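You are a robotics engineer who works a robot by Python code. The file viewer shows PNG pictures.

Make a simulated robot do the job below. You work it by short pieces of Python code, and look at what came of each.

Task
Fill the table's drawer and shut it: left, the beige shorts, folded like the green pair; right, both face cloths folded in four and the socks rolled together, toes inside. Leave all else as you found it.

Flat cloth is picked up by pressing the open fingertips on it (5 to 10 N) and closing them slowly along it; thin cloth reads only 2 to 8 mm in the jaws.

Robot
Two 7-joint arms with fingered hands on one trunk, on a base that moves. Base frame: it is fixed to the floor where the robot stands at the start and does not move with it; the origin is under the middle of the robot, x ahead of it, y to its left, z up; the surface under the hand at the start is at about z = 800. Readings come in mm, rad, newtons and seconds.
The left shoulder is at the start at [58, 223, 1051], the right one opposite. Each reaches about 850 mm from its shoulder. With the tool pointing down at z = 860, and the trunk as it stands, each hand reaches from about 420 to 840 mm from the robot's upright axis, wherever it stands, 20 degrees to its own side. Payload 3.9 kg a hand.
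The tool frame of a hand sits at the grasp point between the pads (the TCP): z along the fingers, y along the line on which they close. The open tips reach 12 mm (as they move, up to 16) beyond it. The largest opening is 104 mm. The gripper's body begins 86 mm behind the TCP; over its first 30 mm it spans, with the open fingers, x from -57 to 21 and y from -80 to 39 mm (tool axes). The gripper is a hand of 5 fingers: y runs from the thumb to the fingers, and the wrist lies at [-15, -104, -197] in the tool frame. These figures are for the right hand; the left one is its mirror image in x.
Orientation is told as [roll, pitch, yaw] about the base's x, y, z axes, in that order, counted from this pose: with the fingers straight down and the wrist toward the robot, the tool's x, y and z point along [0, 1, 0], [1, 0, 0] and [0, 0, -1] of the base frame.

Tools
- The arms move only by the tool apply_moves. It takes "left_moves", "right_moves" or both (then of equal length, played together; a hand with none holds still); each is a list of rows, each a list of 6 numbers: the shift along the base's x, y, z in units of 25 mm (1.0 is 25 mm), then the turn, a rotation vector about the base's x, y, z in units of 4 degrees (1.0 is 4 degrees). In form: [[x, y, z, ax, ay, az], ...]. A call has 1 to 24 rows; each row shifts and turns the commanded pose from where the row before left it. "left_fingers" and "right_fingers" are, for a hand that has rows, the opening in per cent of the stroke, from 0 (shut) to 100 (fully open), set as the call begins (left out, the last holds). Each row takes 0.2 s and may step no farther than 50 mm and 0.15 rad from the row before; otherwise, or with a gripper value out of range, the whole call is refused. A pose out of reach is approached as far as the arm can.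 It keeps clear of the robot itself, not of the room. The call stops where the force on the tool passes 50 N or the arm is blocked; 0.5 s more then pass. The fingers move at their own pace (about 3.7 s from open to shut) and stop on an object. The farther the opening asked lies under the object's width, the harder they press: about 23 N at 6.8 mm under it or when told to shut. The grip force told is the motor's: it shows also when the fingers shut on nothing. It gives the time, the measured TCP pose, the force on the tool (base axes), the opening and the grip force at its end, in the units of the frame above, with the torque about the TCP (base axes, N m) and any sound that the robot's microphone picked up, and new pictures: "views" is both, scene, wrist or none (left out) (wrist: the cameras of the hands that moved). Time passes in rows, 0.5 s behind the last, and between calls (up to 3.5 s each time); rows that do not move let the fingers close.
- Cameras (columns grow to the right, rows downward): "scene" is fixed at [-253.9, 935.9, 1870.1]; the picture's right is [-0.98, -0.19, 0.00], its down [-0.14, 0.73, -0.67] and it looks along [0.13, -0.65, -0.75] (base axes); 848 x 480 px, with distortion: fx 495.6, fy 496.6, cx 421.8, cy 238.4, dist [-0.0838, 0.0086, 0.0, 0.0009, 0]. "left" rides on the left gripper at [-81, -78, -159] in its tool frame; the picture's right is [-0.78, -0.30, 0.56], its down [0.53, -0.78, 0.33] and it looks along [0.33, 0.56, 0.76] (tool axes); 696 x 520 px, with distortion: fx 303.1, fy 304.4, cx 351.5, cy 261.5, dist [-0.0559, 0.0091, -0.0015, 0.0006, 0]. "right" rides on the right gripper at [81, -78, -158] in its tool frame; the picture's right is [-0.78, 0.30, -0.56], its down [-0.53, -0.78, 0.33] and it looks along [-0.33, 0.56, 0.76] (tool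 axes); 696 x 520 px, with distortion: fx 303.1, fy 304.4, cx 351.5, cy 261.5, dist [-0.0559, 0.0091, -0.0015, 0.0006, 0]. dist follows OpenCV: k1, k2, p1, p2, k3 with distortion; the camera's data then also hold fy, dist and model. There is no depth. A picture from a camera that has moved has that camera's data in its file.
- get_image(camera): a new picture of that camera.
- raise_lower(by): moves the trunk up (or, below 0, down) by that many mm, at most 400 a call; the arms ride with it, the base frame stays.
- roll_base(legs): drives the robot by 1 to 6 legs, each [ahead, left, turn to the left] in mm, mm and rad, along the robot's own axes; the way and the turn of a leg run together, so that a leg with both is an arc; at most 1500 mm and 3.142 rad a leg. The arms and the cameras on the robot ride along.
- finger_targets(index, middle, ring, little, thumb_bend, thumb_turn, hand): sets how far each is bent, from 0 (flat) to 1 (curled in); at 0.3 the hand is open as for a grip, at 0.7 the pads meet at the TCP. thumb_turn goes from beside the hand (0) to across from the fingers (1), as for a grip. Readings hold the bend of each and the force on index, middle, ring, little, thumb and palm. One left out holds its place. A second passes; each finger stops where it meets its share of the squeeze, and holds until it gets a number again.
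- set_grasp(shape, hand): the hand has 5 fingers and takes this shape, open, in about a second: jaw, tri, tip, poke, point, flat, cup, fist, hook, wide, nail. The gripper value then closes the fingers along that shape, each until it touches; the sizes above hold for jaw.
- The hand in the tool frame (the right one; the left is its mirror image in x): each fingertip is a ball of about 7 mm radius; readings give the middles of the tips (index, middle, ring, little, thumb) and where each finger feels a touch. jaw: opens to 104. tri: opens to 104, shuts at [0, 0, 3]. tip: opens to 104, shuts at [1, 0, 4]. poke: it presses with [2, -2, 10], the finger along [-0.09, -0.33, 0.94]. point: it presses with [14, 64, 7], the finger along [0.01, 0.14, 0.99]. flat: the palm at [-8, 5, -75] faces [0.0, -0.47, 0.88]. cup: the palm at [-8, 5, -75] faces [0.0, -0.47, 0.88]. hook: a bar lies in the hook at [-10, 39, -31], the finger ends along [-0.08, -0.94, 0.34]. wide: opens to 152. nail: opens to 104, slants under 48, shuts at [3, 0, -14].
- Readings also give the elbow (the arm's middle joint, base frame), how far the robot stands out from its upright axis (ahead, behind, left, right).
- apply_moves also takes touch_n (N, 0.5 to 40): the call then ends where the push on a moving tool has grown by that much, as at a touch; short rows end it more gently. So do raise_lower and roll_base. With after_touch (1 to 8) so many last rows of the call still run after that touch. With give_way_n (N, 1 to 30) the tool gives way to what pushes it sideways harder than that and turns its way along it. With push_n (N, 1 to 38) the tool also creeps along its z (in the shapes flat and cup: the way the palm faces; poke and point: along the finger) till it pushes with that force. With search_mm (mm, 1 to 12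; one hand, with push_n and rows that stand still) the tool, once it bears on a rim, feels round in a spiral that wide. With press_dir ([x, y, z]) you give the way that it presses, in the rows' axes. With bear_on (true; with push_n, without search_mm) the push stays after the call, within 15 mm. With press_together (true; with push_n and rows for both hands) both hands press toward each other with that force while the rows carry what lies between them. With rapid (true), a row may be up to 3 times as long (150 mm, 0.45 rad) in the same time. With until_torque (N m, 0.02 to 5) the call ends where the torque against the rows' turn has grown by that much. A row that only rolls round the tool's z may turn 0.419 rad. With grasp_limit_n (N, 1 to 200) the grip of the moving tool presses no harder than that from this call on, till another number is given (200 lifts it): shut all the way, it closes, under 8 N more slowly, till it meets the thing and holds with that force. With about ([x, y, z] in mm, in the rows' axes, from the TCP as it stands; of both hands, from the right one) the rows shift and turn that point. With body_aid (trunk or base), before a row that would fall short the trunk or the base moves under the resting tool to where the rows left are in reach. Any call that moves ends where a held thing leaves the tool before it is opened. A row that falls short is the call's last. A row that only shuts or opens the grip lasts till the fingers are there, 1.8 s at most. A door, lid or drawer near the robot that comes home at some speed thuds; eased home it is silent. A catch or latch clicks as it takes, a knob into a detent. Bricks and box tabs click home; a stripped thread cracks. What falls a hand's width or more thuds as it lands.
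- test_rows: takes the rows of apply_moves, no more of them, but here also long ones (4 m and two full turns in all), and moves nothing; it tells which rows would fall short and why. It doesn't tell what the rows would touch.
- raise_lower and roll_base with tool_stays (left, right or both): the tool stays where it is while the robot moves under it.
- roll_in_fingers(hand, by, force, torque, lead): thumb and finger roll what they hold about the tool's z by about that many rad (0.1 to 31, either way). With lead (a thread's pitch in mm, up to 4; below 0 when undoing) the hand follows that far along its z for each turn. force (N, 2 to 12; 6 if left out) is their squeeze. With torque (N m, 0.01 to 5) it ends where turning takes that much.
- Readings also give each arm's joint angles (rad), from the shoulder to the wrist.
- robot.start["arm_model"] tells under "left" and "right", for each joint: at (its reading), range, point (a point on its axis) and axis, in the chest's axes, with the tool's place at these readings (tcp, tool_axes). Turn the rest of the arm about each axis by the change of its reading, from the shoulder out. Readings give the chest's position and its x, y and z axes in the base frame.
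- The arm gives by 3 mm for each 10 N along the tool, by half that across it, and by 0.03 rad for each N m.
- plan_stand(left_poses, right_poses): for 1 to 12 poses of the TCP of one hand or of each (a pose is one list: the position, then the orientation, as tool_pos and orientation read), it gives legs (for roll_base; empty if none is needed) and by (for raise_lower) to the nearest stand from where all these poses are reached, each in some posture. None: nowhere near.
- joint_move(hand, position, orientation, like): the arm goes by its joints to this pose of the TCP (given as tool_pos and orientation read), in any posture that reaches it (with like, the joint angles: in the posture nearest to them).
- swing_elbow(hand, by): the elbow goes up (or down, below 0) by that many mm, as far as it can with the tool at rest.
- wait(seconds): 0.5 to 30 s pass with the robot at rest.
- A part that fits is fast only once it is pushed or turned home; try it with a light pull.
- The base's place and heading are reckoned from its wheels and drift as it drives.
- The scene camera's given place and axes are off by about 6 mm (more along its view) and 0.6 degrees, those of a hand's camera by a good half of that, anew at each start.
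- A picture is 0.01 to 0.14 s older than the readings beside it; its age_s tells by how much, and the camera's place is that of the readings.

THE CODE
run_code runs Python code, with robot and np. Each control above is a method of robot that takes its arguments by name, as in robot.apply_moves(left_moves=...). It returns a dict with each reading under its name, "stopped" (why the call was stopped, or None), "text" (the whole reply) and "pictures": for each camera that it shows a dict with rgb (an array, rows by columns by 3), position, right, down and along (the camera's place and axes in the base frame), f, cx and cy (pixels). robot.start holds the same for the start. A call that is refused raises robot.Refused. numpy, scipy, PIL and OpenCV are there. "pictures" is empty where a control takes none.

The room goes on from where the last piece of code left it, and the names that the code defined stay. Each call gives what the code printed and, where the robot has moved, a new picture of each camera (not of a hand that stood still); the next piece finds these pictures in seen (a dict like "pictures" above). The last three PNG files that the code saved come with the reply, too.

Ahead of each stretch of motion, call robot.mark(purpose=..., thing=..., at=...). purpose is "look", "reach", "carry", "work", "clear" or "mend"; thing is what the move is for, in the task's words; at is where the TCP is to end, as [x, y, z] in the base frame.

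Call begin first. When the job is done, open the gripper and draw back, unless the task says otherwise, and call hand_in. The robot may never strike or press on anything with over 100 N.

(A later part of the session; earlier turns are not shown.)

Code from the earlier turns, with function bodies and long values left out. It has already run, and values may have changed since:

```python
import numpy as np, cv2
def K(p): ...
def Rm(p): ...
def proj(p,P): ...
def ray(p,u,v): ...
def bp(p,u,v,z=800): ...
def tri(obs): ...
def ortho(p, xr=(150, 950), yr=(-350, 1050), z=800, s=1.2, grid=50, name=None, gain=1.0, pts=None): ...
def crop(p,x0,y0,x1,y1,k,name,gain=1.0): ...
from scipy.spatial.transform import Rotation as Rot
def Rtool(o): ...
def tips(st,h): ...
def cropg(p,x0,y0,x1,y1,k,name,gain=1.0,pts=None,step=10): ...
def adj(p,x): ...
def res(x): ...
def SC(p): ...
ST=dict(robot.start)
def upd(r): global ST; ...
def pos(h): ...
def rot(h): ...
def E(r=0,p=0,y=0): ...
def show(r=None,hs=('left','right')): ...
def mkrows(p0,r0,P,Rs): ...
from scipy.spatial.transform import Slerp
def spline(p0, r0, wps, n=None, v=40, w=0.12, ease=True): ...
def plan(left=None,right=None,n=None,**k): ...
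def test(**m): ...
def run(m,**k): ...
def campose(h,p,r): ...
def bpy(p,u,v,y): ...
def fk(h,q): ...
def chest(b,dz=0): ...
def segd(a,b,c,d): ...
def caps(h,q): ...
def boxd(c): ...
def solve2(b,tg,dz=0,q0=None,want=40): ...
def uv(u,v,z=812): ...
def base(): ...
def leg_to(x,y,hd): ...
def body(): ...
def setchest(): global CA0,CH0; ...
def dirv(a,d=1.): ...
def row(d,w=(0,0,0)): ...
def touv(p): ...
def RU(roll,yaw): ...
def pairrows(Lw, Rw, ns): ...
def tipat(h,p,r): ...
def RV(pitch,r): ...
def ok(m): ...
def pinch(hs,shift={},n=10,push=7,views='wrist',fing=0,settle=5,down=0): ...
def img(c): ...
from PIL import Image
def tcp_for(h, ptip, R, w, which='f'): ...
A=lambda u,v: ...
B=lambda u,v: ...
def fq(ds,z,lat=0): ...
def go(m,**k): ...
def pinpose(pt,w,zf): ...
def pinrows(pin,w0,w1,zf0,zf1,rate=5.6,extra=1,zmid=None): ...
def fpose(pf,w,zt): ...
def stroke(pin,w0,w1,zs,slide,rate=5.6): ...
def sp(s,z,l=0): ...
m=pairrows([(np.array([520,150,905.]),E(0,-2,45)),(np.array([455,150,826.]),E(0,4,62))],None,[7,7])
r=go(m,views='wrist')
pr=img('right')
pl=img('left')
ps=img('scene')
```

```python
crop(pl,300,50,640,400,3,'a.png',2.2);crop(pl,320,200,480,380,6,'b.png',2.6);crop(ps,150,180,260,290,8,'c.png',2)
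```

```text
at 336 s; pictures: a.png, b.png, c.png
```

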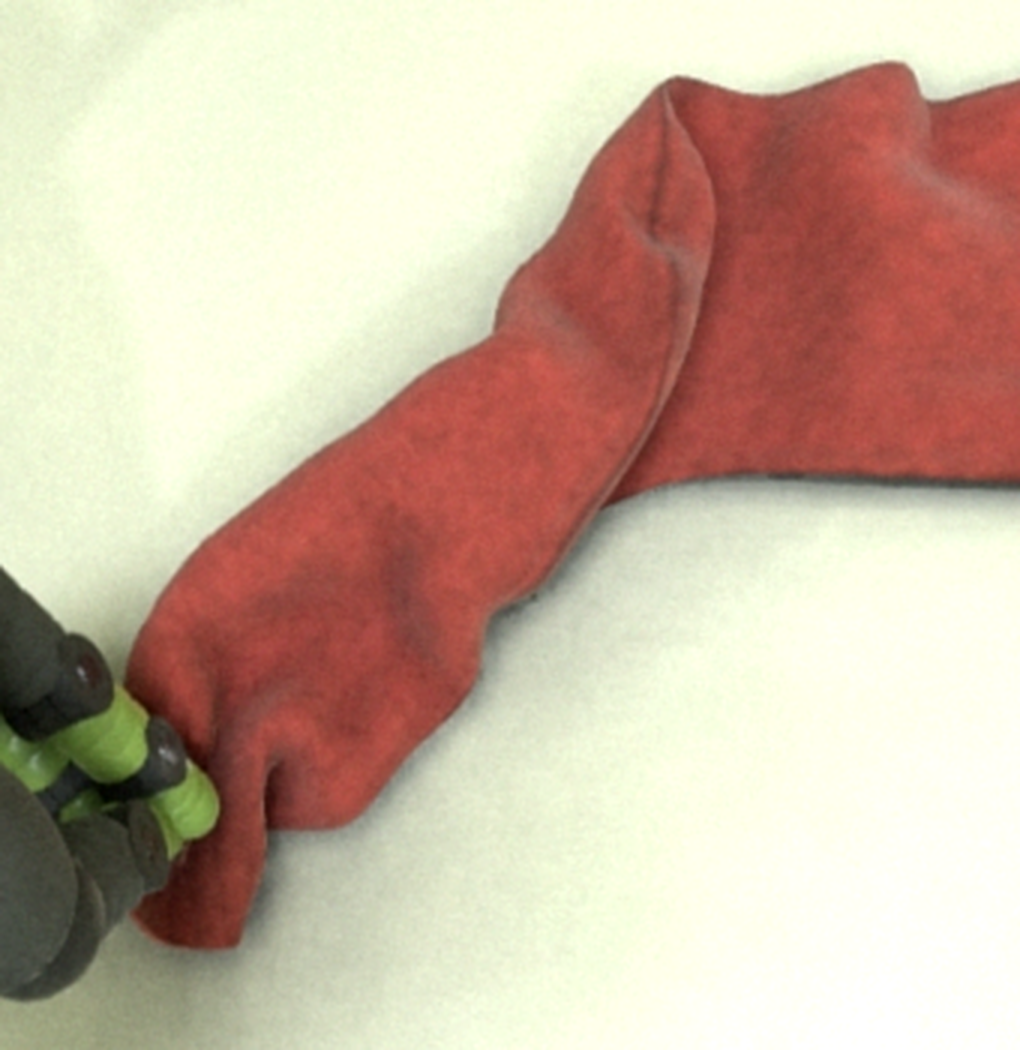

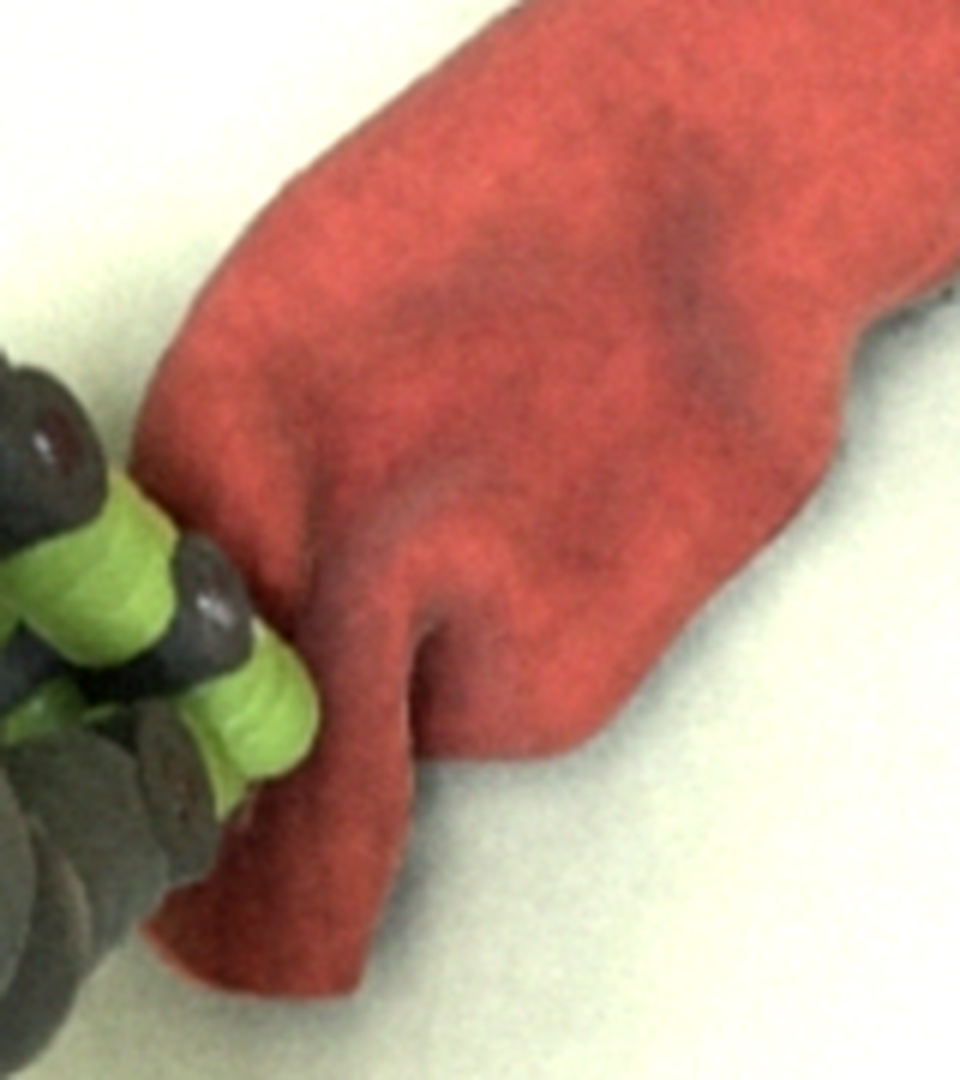

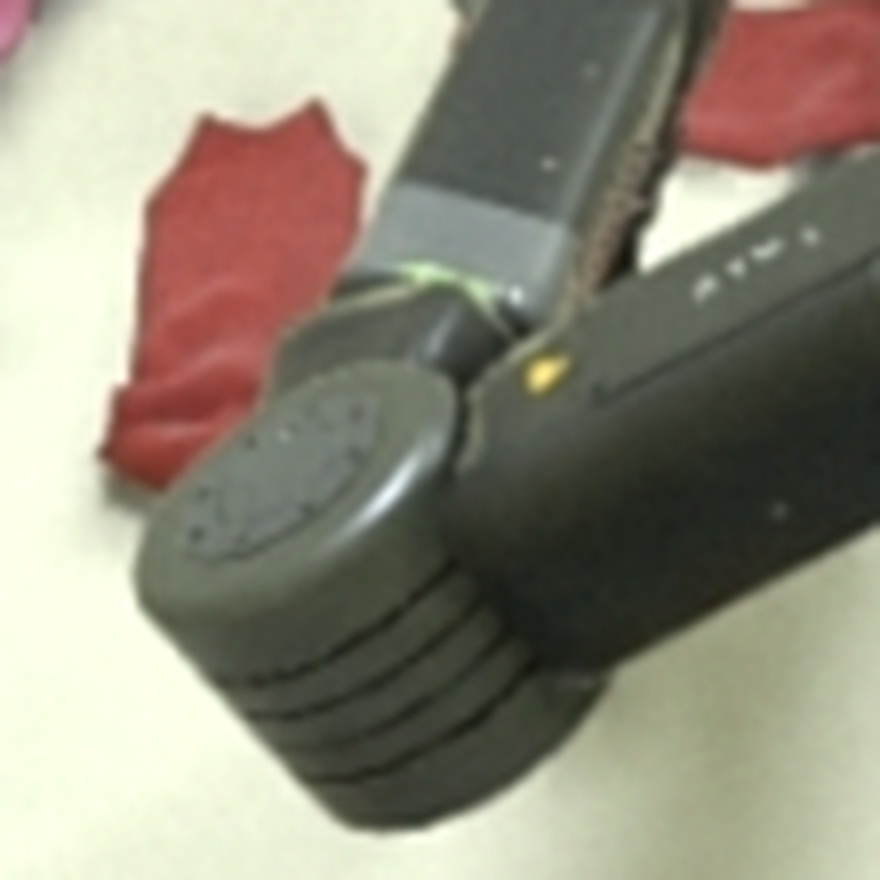

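```python
print(ST['left_joint angles'])
R0_=rot('left');p=pos('left')
for ang in (70,90,110,130):
  for ax in (-10,):
    a=dirv(ax)
    Wp=[(p+np.array([0,40*f,75*np.sin(np.pi/2*min(1,f*1.3))]),Rot.from_rotvec(-a*np.radians(ang*f))*R0_) for f in (0.33,0.66,1.0)]
    m=pairrows(Wp,None,[6,6,6]);print(ang,ok(m))
```

```text
[1.271, 0.782, -1.574, 1.995, 0.862, -1.887, 2.417]
70 True
90 True
110 True
130 True
at 337 s; pictures: scene
```

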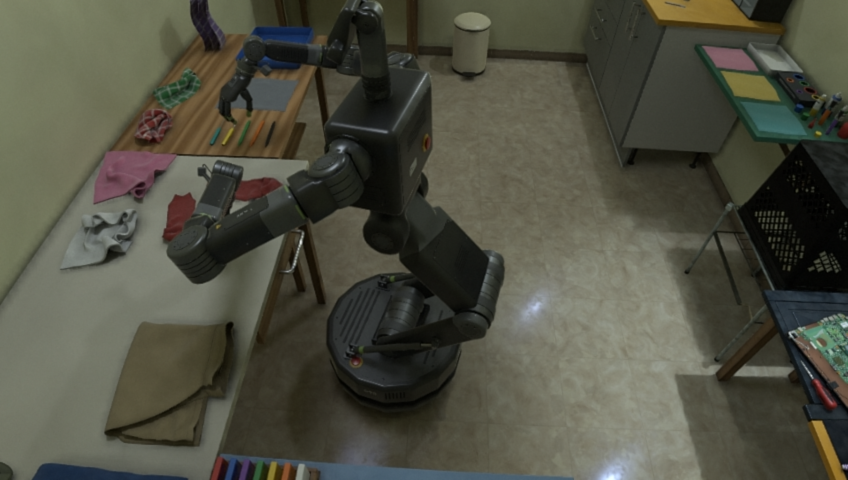

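```python
HP={'wrist':([15,-104,-197],48),'j6':([20,-137,-241],55),'cam':([-81,-78,-159],28),'knI':([-10,40,-75],14),'knL':([50,35,-80],14),'pipI':([-6,42,-35],10),'pipL':([44,35,-42],10),'back':([15,-20,-130],38),'thumb':([-5,-48,-55],16)}
def lowest(c,R,h='left'):
    M=Rtool(R.as_euler('xyz'));o={}
    for k,(v,rr) in HP.items():
        v=np.array(v,float)
        if h=='right': v[0]*=-1
        q=c+M@v;o[k]=(int(q[0]),int(q[1]),int(q[2]-rr))
    return o
for ang in (90,105,120):
    R=Rot.from_rotvec(-dirv(-10)*np.radians(ang))*R0_;print(ang,lowest(np.array([475,195,900.]),R))
```

```text
90 {'wrist': (468, 403, 932), 'j6': (462, 451, 952), 'cam': (558, 347, 960), 'knI': (510, 261, 846), 'knL': (453, 277, 831), 'pipI': (499, 223, 849), 'pipL': (451, 238, 840), 'back': (479, 327, 867), 'thumb': (476, 253, 927)}
105 {'wrist': (470, 416, 877), 'j6': (465, 470, 884), 'cam': (561, 364, 914), 'knI': (508, 249, 828), 'knL': (450, 260, 813), 'pipI': (497, 211, 842), 'pipL': (449, 224, 831), 'back': (479, 324, 833), 'thumb': (477, 263, 910)}
120 {'wrist': (470, 415, 819), 'j6': (465, 470, 813), 'cam': (562, 369, 866), 'knI': (505, 232, 815), 'knL': (447, 240, 800), 'pipI': (495, 199, 839), 'pipL': (446, 209, 827), 'back': (477, 312, 801), 'thumb': (478, 267, 892)}
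at 337 s; pictures: none, as the robot has not moved
```

```python
a=dirv(-10)
Wp=[(p+np.array(d),Rot.from_rotvec(-a*np.radians(an))*R0_) for d,an in (((8,8,40),25),((17,28,72),65),((22,52,82),105))]
m=pairrows(Wp,None,[5,6,6])
robot.mark(purpose='mend',thing='socks',at=[float(x) for x in Wp[-1][0]])
r=go(m,views='wrist');show(r,['left'])
pr=img('right');pl=img('left');ps=img('scene')
crop(pr,60,0,360,220,3.4,'a.png',1.8);crop(ps,130,160,290,320,6,'c.png',2)
```

```text
left pos [476.9, 202.7, 908.1] ori [-137.4   63.9  -55.5] F [0.1, -0.1, 0.0] w 0.0 g 23.2 ff [0.0, 0.1, 0.0, 0.0, 0.0, 0.0] elb [196.0, 463.0, 1055.0]
at 341 s; pictures: scene, left, a.png, c.png
```

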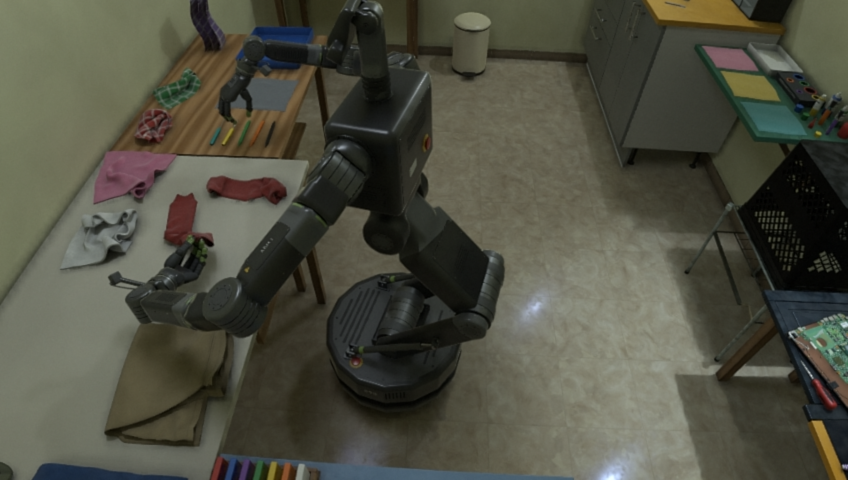

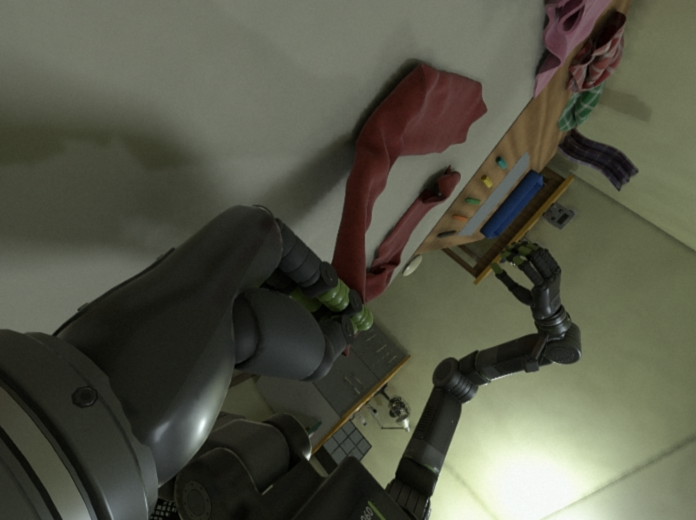

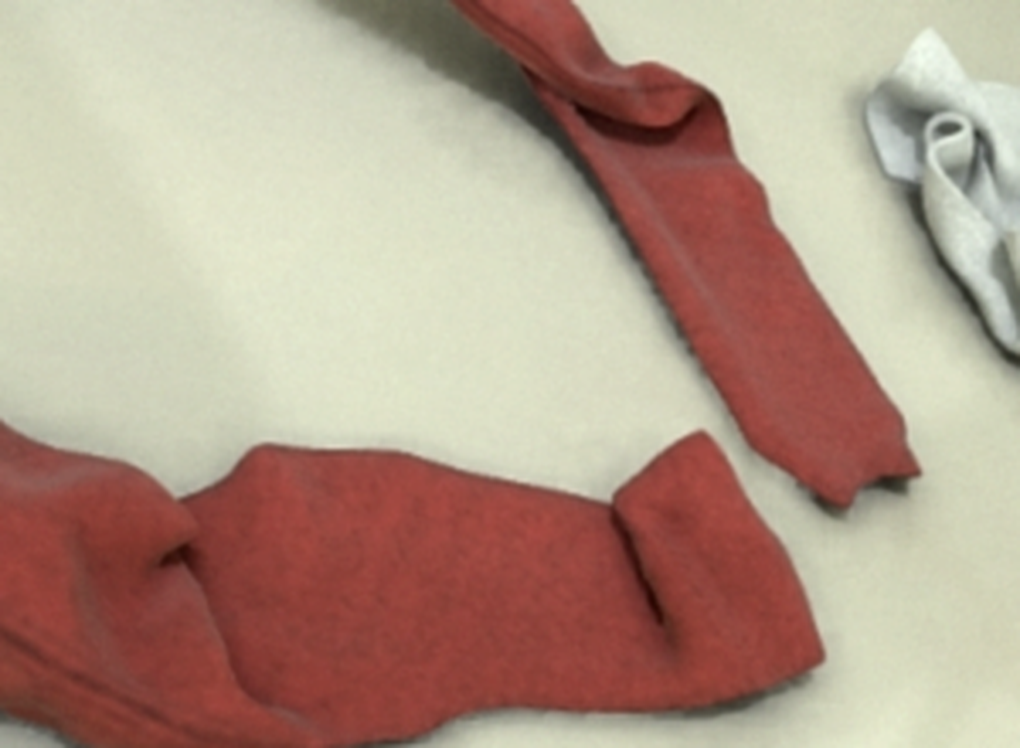

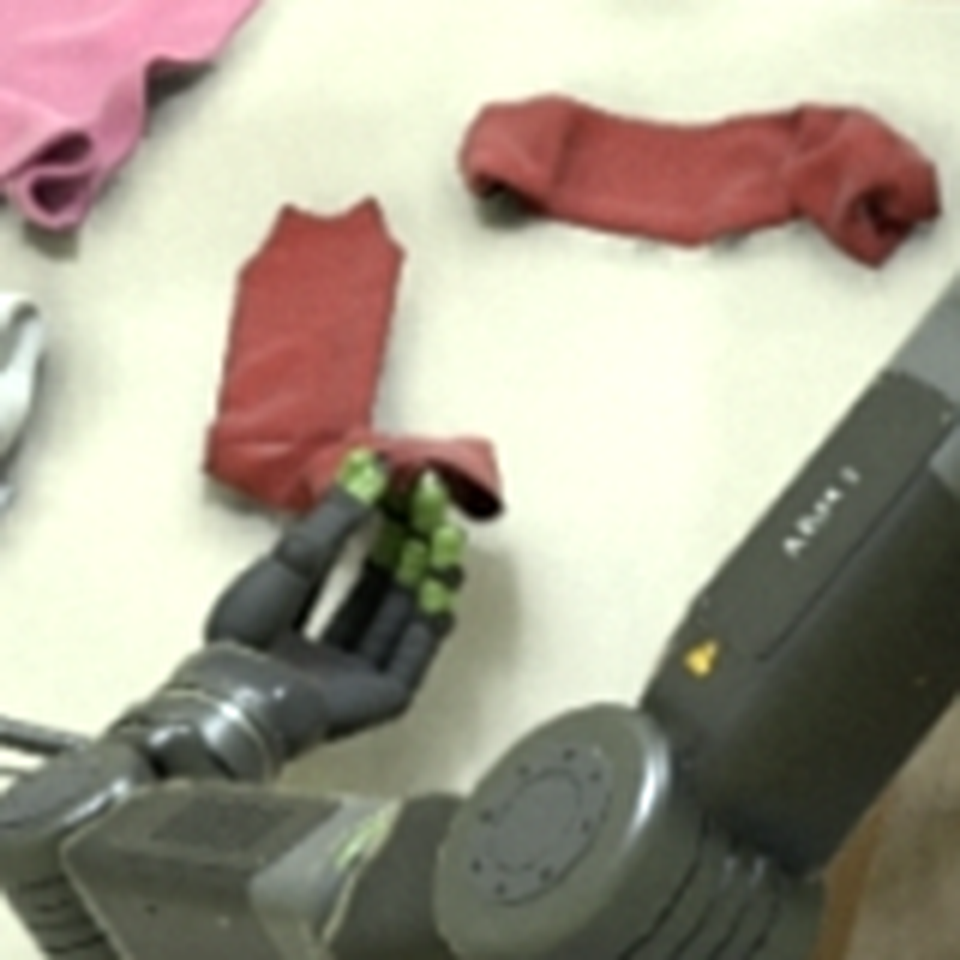

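```python
im=np.clip(pl['rgb'][40:380,280:520]*2.3,0,255).astype('uint8');Image.fromarray(im).resize((720,1020),Image.LANCZOS).rotate(-122,expand=True,resample=Image.BICUBIC).save('a.png');print(pl['position'],pl['right'],pl['down'],pl['along'])
```

```text
[563.7 371.  950.8] [ 0.5621 -0.4751  0.6769] [-0.7632  0.0173  0.6459] [-0.3186 -0.8798 -0.3529]
at 341 s; pictures: a.png
```

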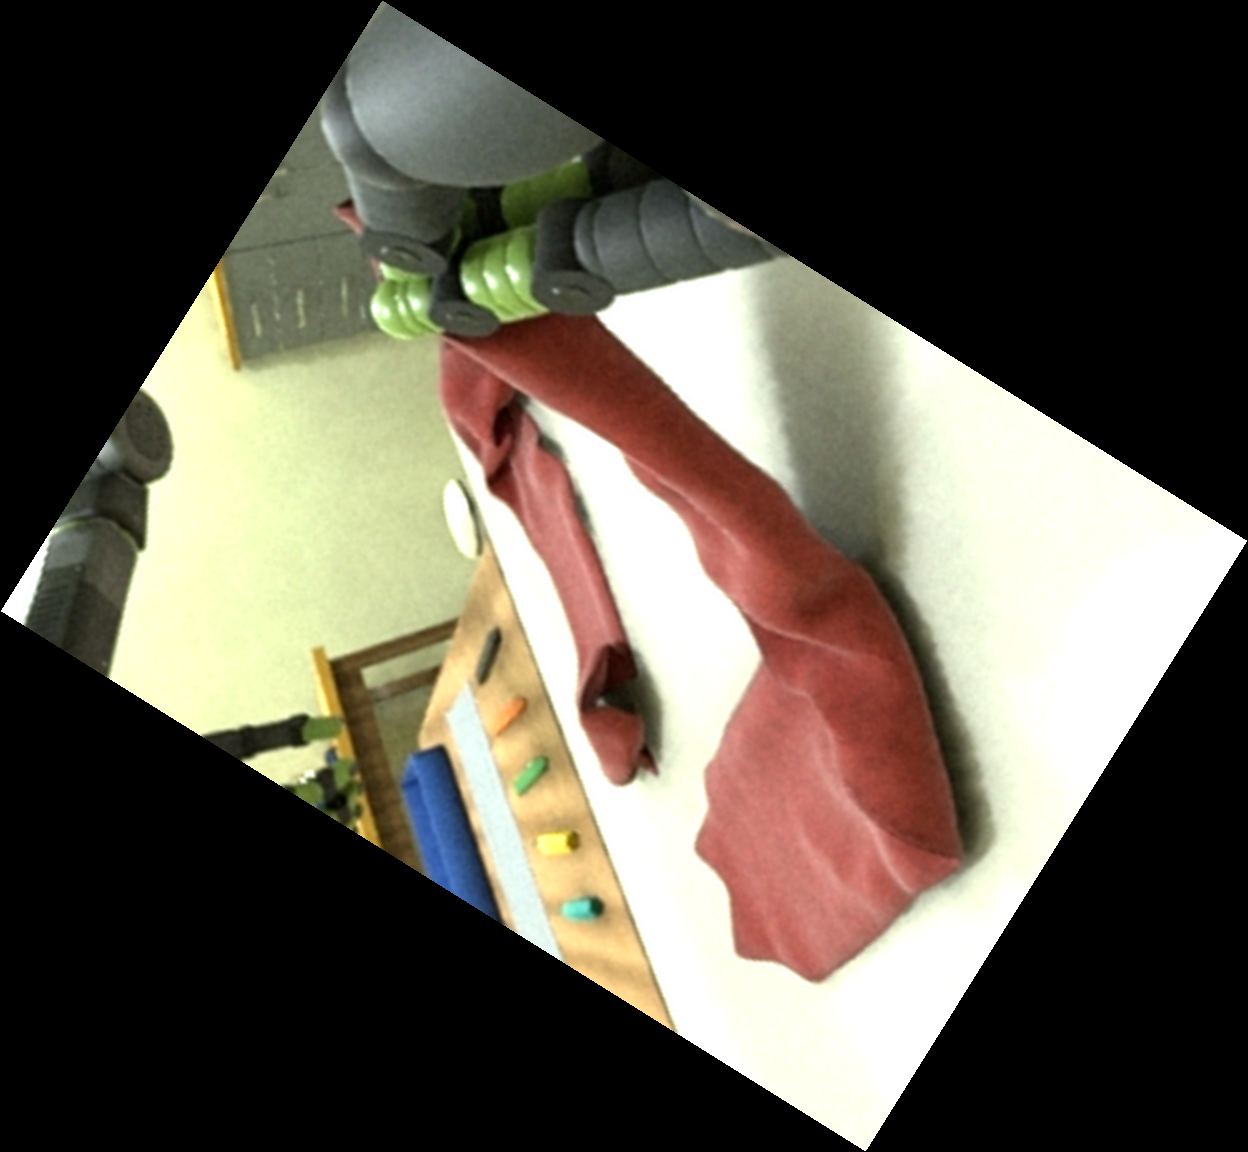

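```python
p=pos('left');pa=np.array([500,165,935.])
m=plan(left=[(pa,Rot.from_rotvec(-dirv(-10)*np.radians(15))*rot('left'))],n=6)
robot.mark(purpose='mend',thing='socks',at=[float(x) for x in pa])
r=go(m,views='wrist');show(r,['left']);print(lowest(pos('left'),rot('left')))
pr=img('right');pl=img('left');ps=img('scene')
crop(pr,60,0,360,220,3.4,'a.png',1.8);crop(ps,130,160,290,320,6,'c.png',2)
```

```text
left pos [500.0, 164.3, 935.2] ori [-155.1   51.9  -70.9] F [0.1, -0.1, 0.0] w 0.0 g 22.5 ff [0.0, 0.0, 0.0, 0.0, 0.0, 0.1] elb [210.0, 427.0, 999.0]
{'wrist': (497, 385, 854), 'j6': (492, 440, 847), 'cam': (588, 337, 900), 'knI': (530, 201, 850), 'knL': (471, 209, 835), 'pipI': (520, 168, 874), 'pipL': (471, 178, 862), 'back': (502, 281, 836), 'thumb': (504, 236, 927)}
at 343 s; pictures: scene, left, a.png, c.png
```

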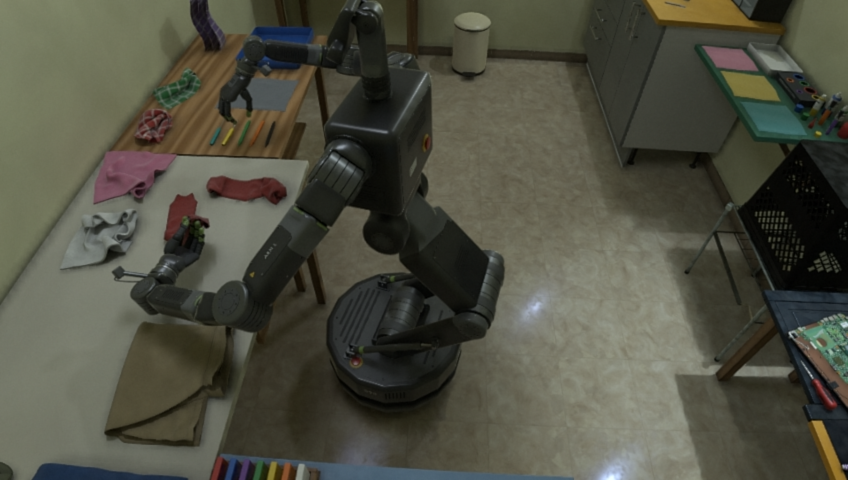

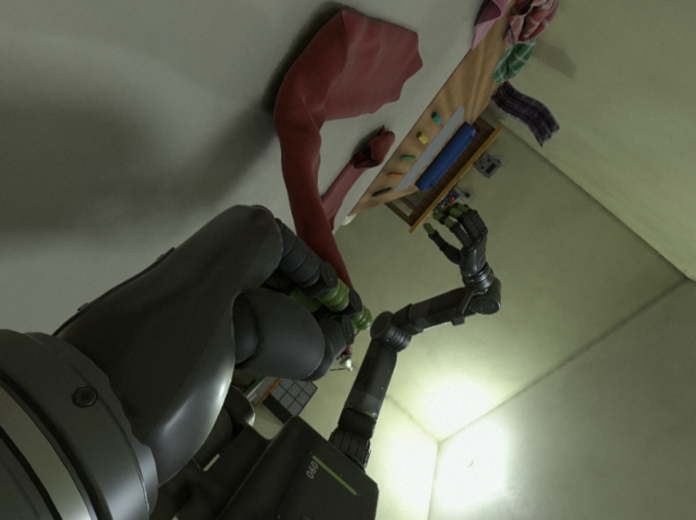

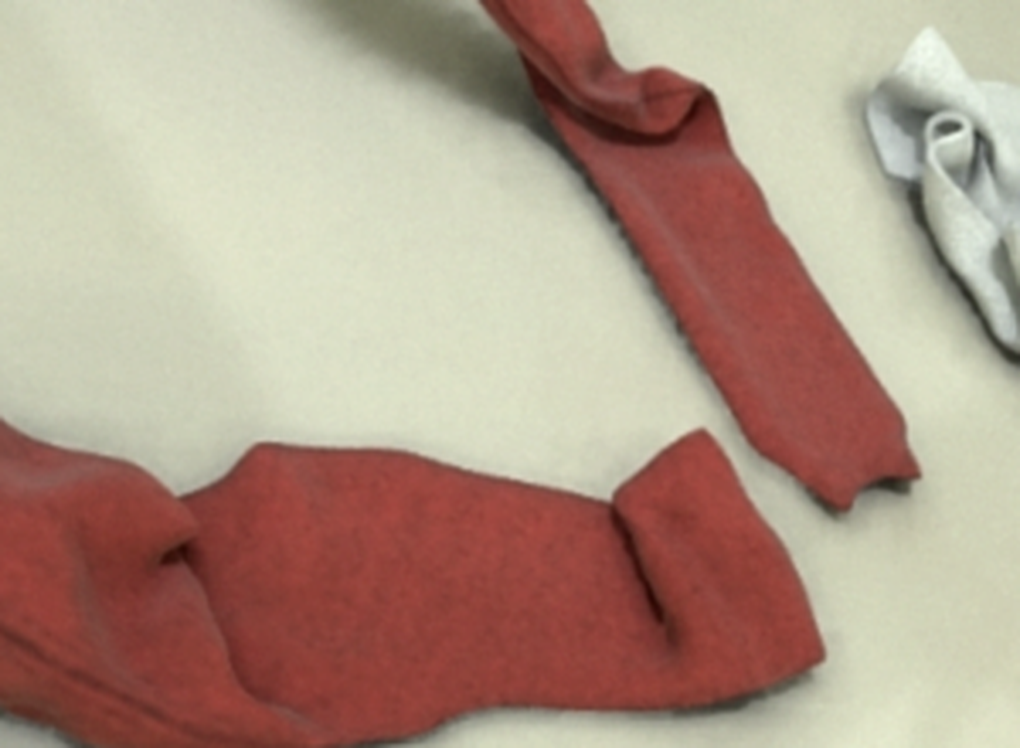

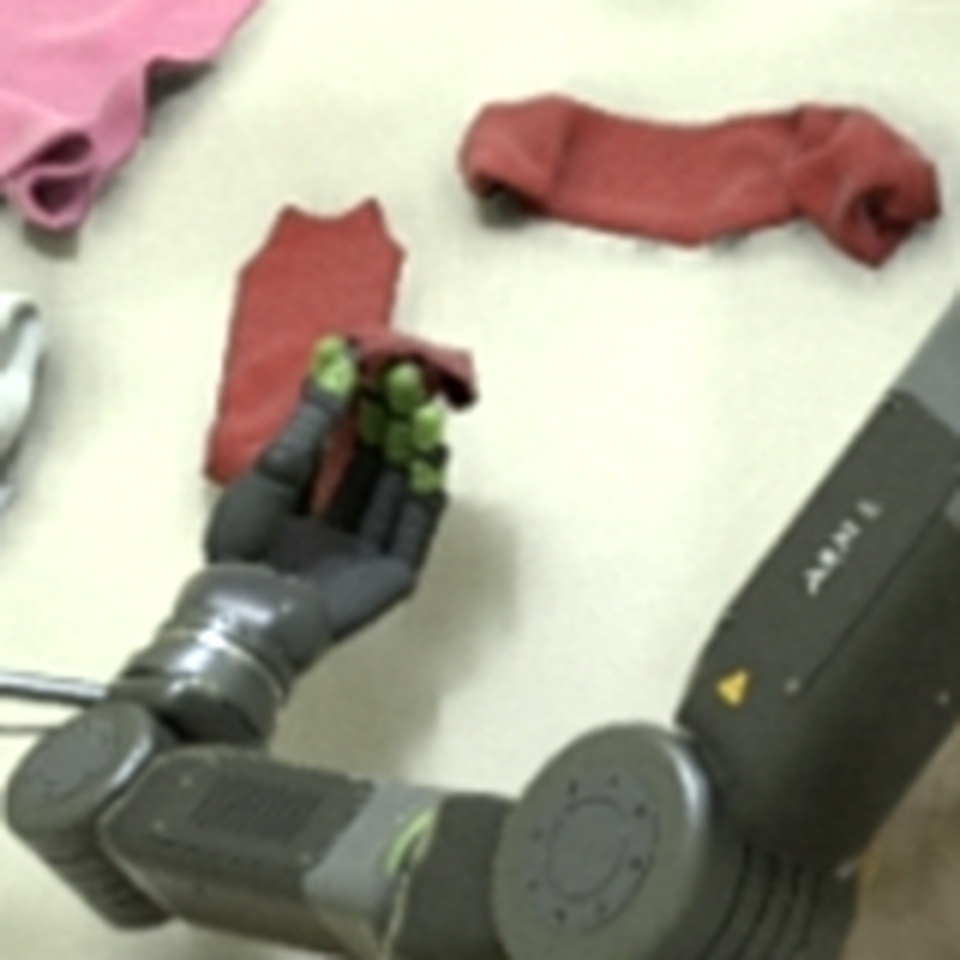

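```python
R1=rot('left');R3=E(0,0,18);sl=Slerp([0,1],Rot.concatenate([R1,R3]))
Wp=[(np.array([485,165,915.]),sl(0.35)),(np.array([458,168,868.]),sl(0.7)),(np.array([438,170,822.]),R3)]
for c,R in Wp: print(min(v[2] for v in lowest(c,R).values()))
m=pairrows(Wp,None,[6,6,6])
robot.mark(purpose='mend',thing='socks',at=[438,170,822])
r=go(m);show(r,['left'])
p=pos('left');robot.mark(purpose='reach',thing='socks',at=[470,130,815])
r=go(pairrows([(p+[0,0,3],R3),(p+[0,0,10],R3),(p+[20,-5,75],E(0,0,-15))],None,[2,2,6]),left_fingers=45,views='wrist');show(r,['left'])
pr=img('right');pl=img('left');ps=img('scene')
ortho(pl,(330,730),(-100,260),z=806,s=2.4,gain=2,name='b.png');ortho(SC(ps),(330,730),(-100,260),z=806,s=2.4,gain=2,name='a.png')
```

```text
858
858
847
left pos [437.8, 169.0, 821.0] ori [-0.1 -0.2 17.6] F [0.1, 0.3, 0.3] w 0.0 g 23.4 ff [0.0, 0.0, 0.1, 0.0, 0.0, 0.1] elb [231.0, 437.0, 1040.0]
left pos [457.6, 164.7, 897.2] ori [  0.1   0.4 -15. ] F [-0.1, 0.3, -0.1] w 46.8 g 0.1 ff [0.0, 0.0, 0.0, 0.0, 0.1, 0.1] elb [210.0, 468.0, 1095.0]
at 349 s; pictures: scene, left, b.png, a.png
```

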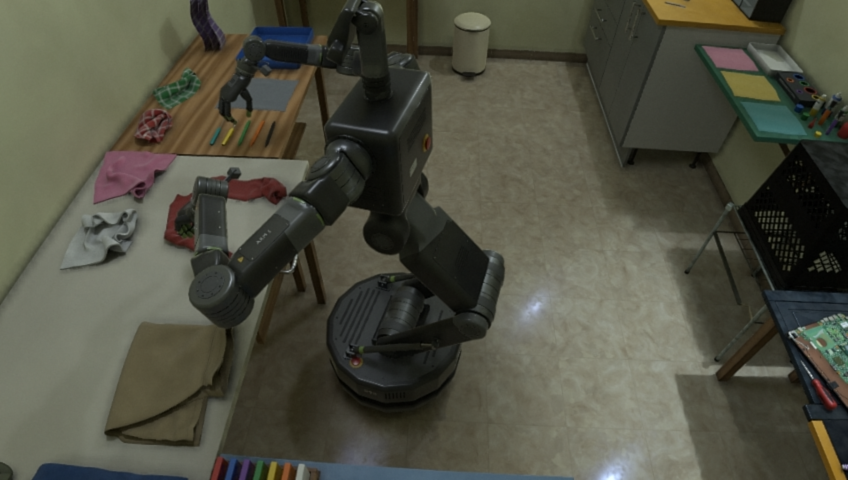

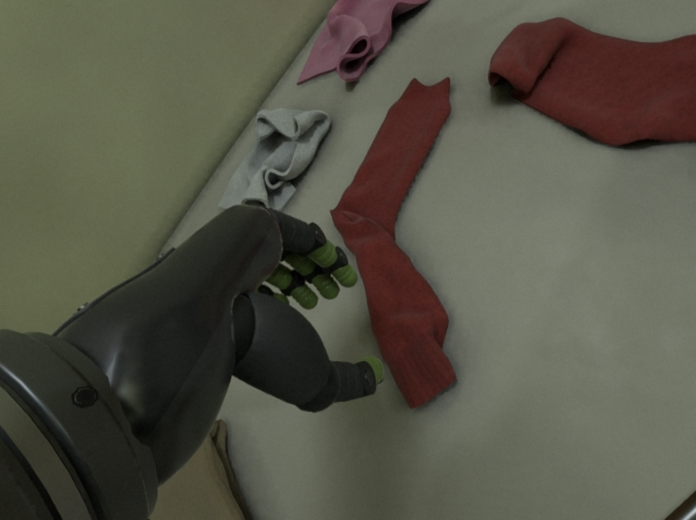

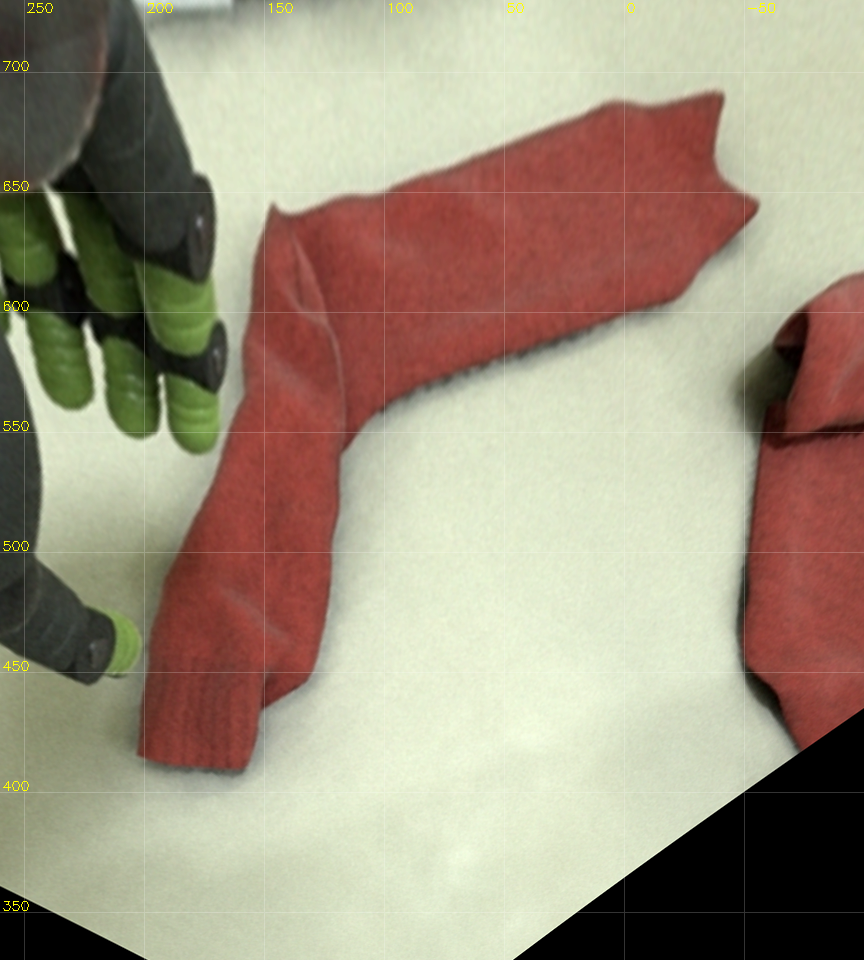

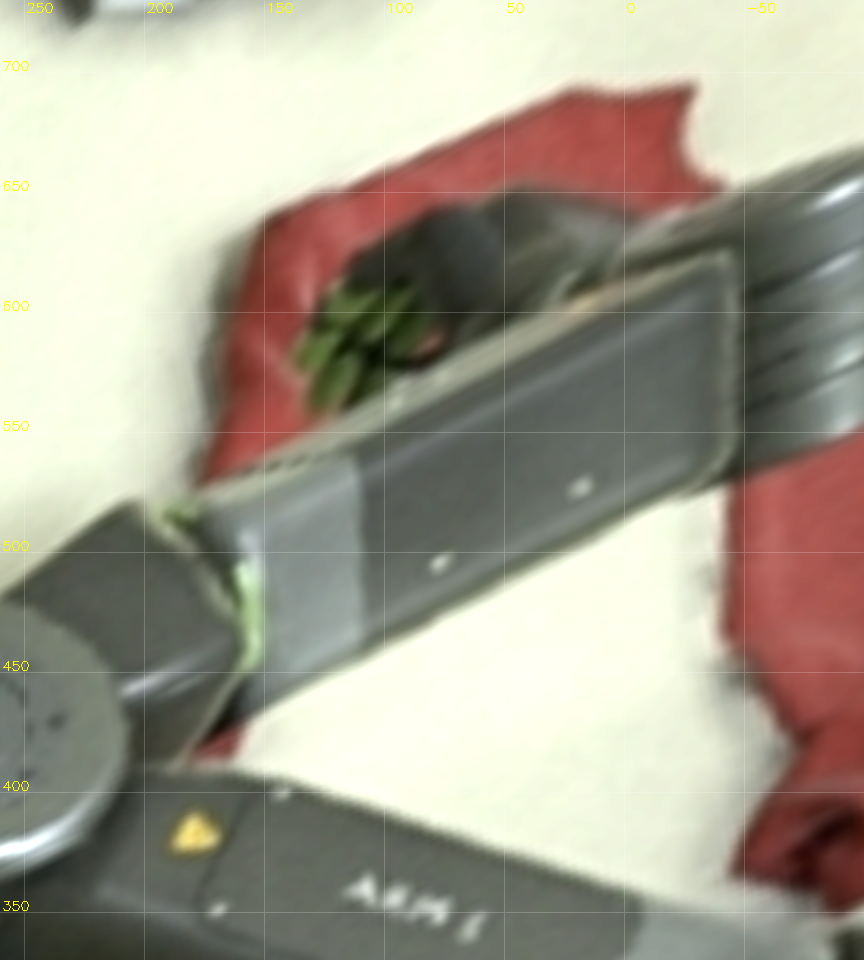

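```python
YA=-97;R=E(0,2,YA)
c=tcp_for('left',np.array([478,152,813.]),R,26,'t');print(c)
m=pairrows([(c+[0,5,45],E(0,2,-75)),(c+[0,0,12],R),(c,R)],None,[8,3,2])
robot.mark(purpose='reach',thing='socks',at=[float(x) for x in c])
r=go(m,left_fingers=25,views='wrist');show(r,['left']);print(tips(ST,'left').round())
pl=img('left');ortho(pl,(380,680),(50,260),z=806,s=3,gain=2,name='b.png',pts=tips(ST,'left'))
```

```text
[475.43379646 131.09994937 814.26589222]
left pos [475.2, 130.9, 813.5] ori [ -0.2   1.5 -96.9] F [0.0, 0.5, 0.7] w 26.5 g 0.0 ff [0.0, 0.0, 0.1, 0.0, 0.1, 0.0] elb [267.0, 416.0, 1056.0]
[[467. 112. 811.]
 [484. 110. 809.]
 [500. 106. 813.]
 [515. 102. 826.]
 [478. 151. 812.]]
at 352 s; pictures: scene, left, b.png
```

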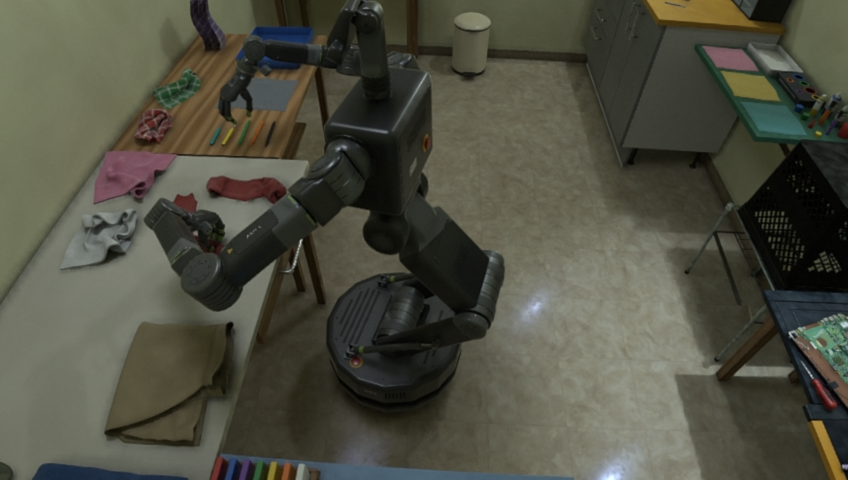

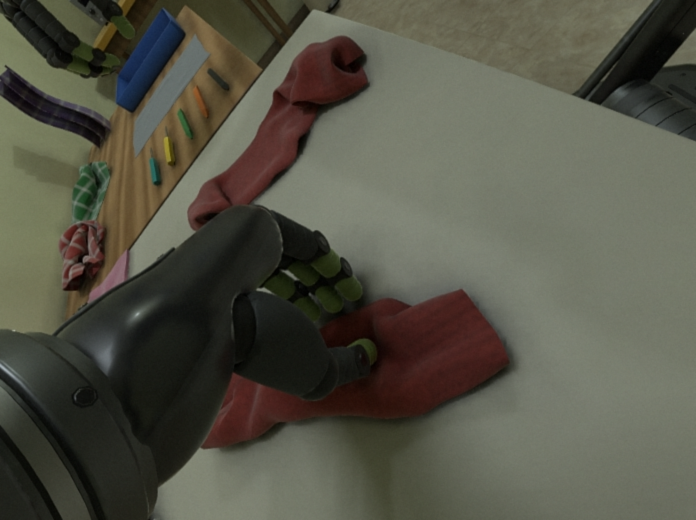

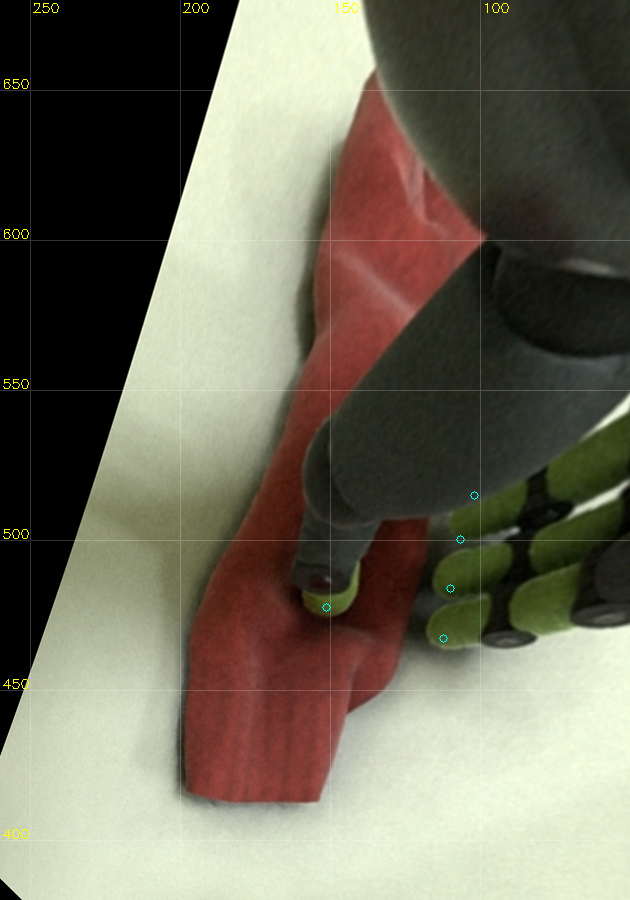

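```python
robot.mark(purpose='mend',thing='socks',at=[476,205,828])
pinch(['left'],shift={'left':dirv(YA,-12)},n=5,push=5,views='none',settle=3)
p=pos('left')
m=pairrows([(p+[8,8,35],E(0,-4,YA)),(np.array([488,180,872.]),E(0,-16,-100)),(np.array([482,215,850.]),E(0,-32,-104))],None,[4,4,5])
r=go(m,views='wrist');show(r,['left'])
pr=img('right');pl=img('left');ps=img('scene')
crop(pr,60,0,360,220,3.4,'a.png',1.8)
```

```text
left pos [475.2, 130.9, 812.4] ori [ -0.1   1.6 -96.8] F [-0.1, 0.9, 4.7] w 26.5 g 0.1 ff [0.0, 0.2, 0.0, 0.0, 0.0, 0.0] elb [267.0, 415.0, 1055.0]
left pos [478.0, 142.9, 813.5] ori [  0.    1.5 -96.8] F [0.4, 0.6, 4.4] w 0.0 g 23.1 ff [0.1, 3.1, 0.1, 0.1, 0.1, 0.0] elb [263.0, 420.0, 1057.0]
left pos [480.3, 215.4, 846.8] ori [-1.000e-01 -3.160e+01 -1.038e+02] F [0.2, 0.5, 0.3] w 0.0 g 22.7 ff [0.1, 0.2, 0.1, 0.0, 0.0, 0.1] elb [246.9, 423.0, 1036.0]
at 359 s; pictures: scene, left, a.png
```

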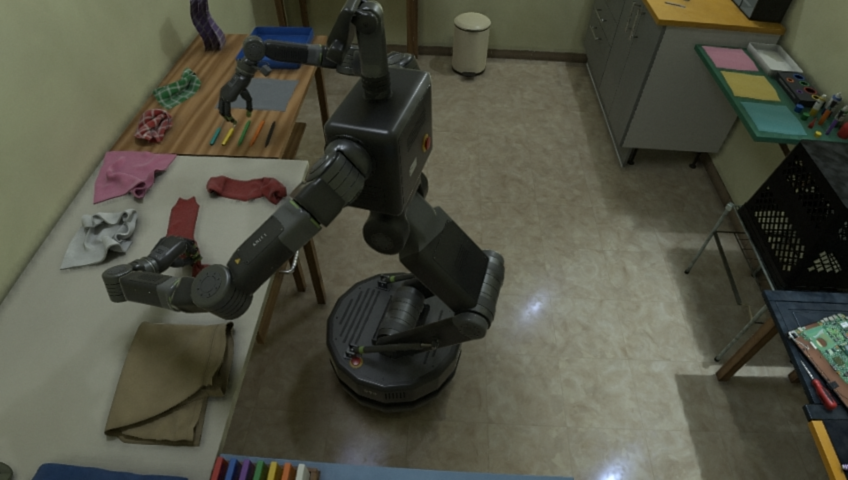

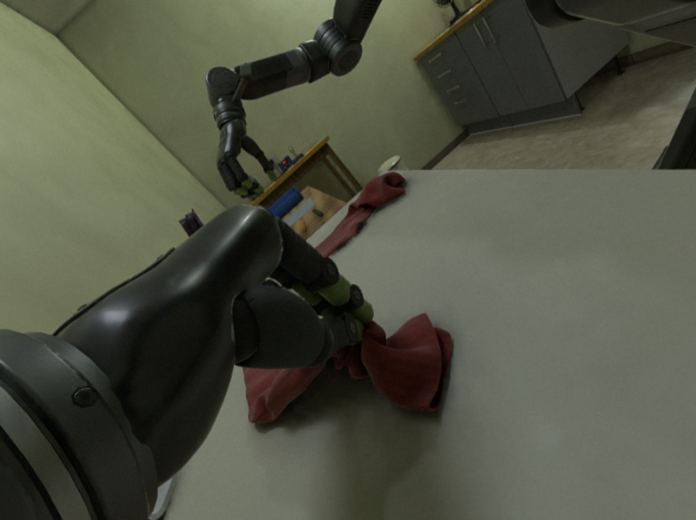

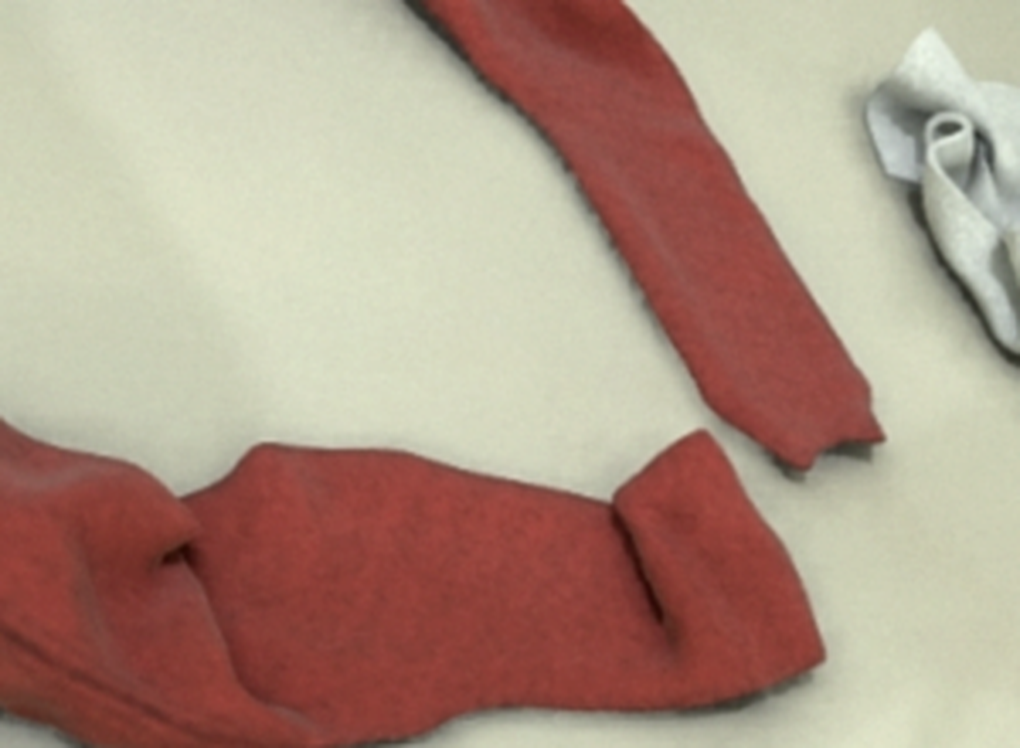

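```python
YA=-104
r=go(pairrows([(np.array([474,230,830.]),E(0,-42,YA))],None,[4]));show(r,['left'])
f0=pos('left')+Rtool(ST['left_orientation'])@np.array([0,7,3.5])
Wp=[]
for ds,z,pit,w in [(-2,833,-30,15),(-10,828,-14,32),(-30,822,2,46),(-52,824,8,46),(-56,875,5,46)]:
    R=E(0,pit,YA);q=f0+dirv(YA,ds);q[2]=z;Wp.append((tcp_for('left',q,R,w),R))
Wp[-1]=(Wp[-1][0]+[0,-10,10],E(0,2,-85))
r=go(pairrows(Wp,None,[3,3,3,3,5]),left_fingers=45,views='wrist');show(r,['left'])
pr=img('right');pl=img('left');ps=img('scene')
ortho(pl,(330,730),(-100,320),z=806,s=2.4,gain=2,name='b.png')
```

```text
left pos [474.4, 230.7, 830.8] ori [   0.2  -42.  -104.3] F [-0.1, 0.2, 0.2] w 0.0 g 23.0 ff [0.1, 0.0, 0.0, 0.0, 0.1, 0.1] elb [255.0, 402.0, 1013.0]
left pos [493.5, 296.3, 890.6] ori [ -0.3   1.7 -84.9] F [-0.2, 1.0, 0.1] w 47.7 g 0.0 ff [0.1, 0.1, 0.0, 0.0, 0.0, 0.0] elb [206.0, 471.0, 1104.0]
at 368 s; pictures: scene, left, b.png
```

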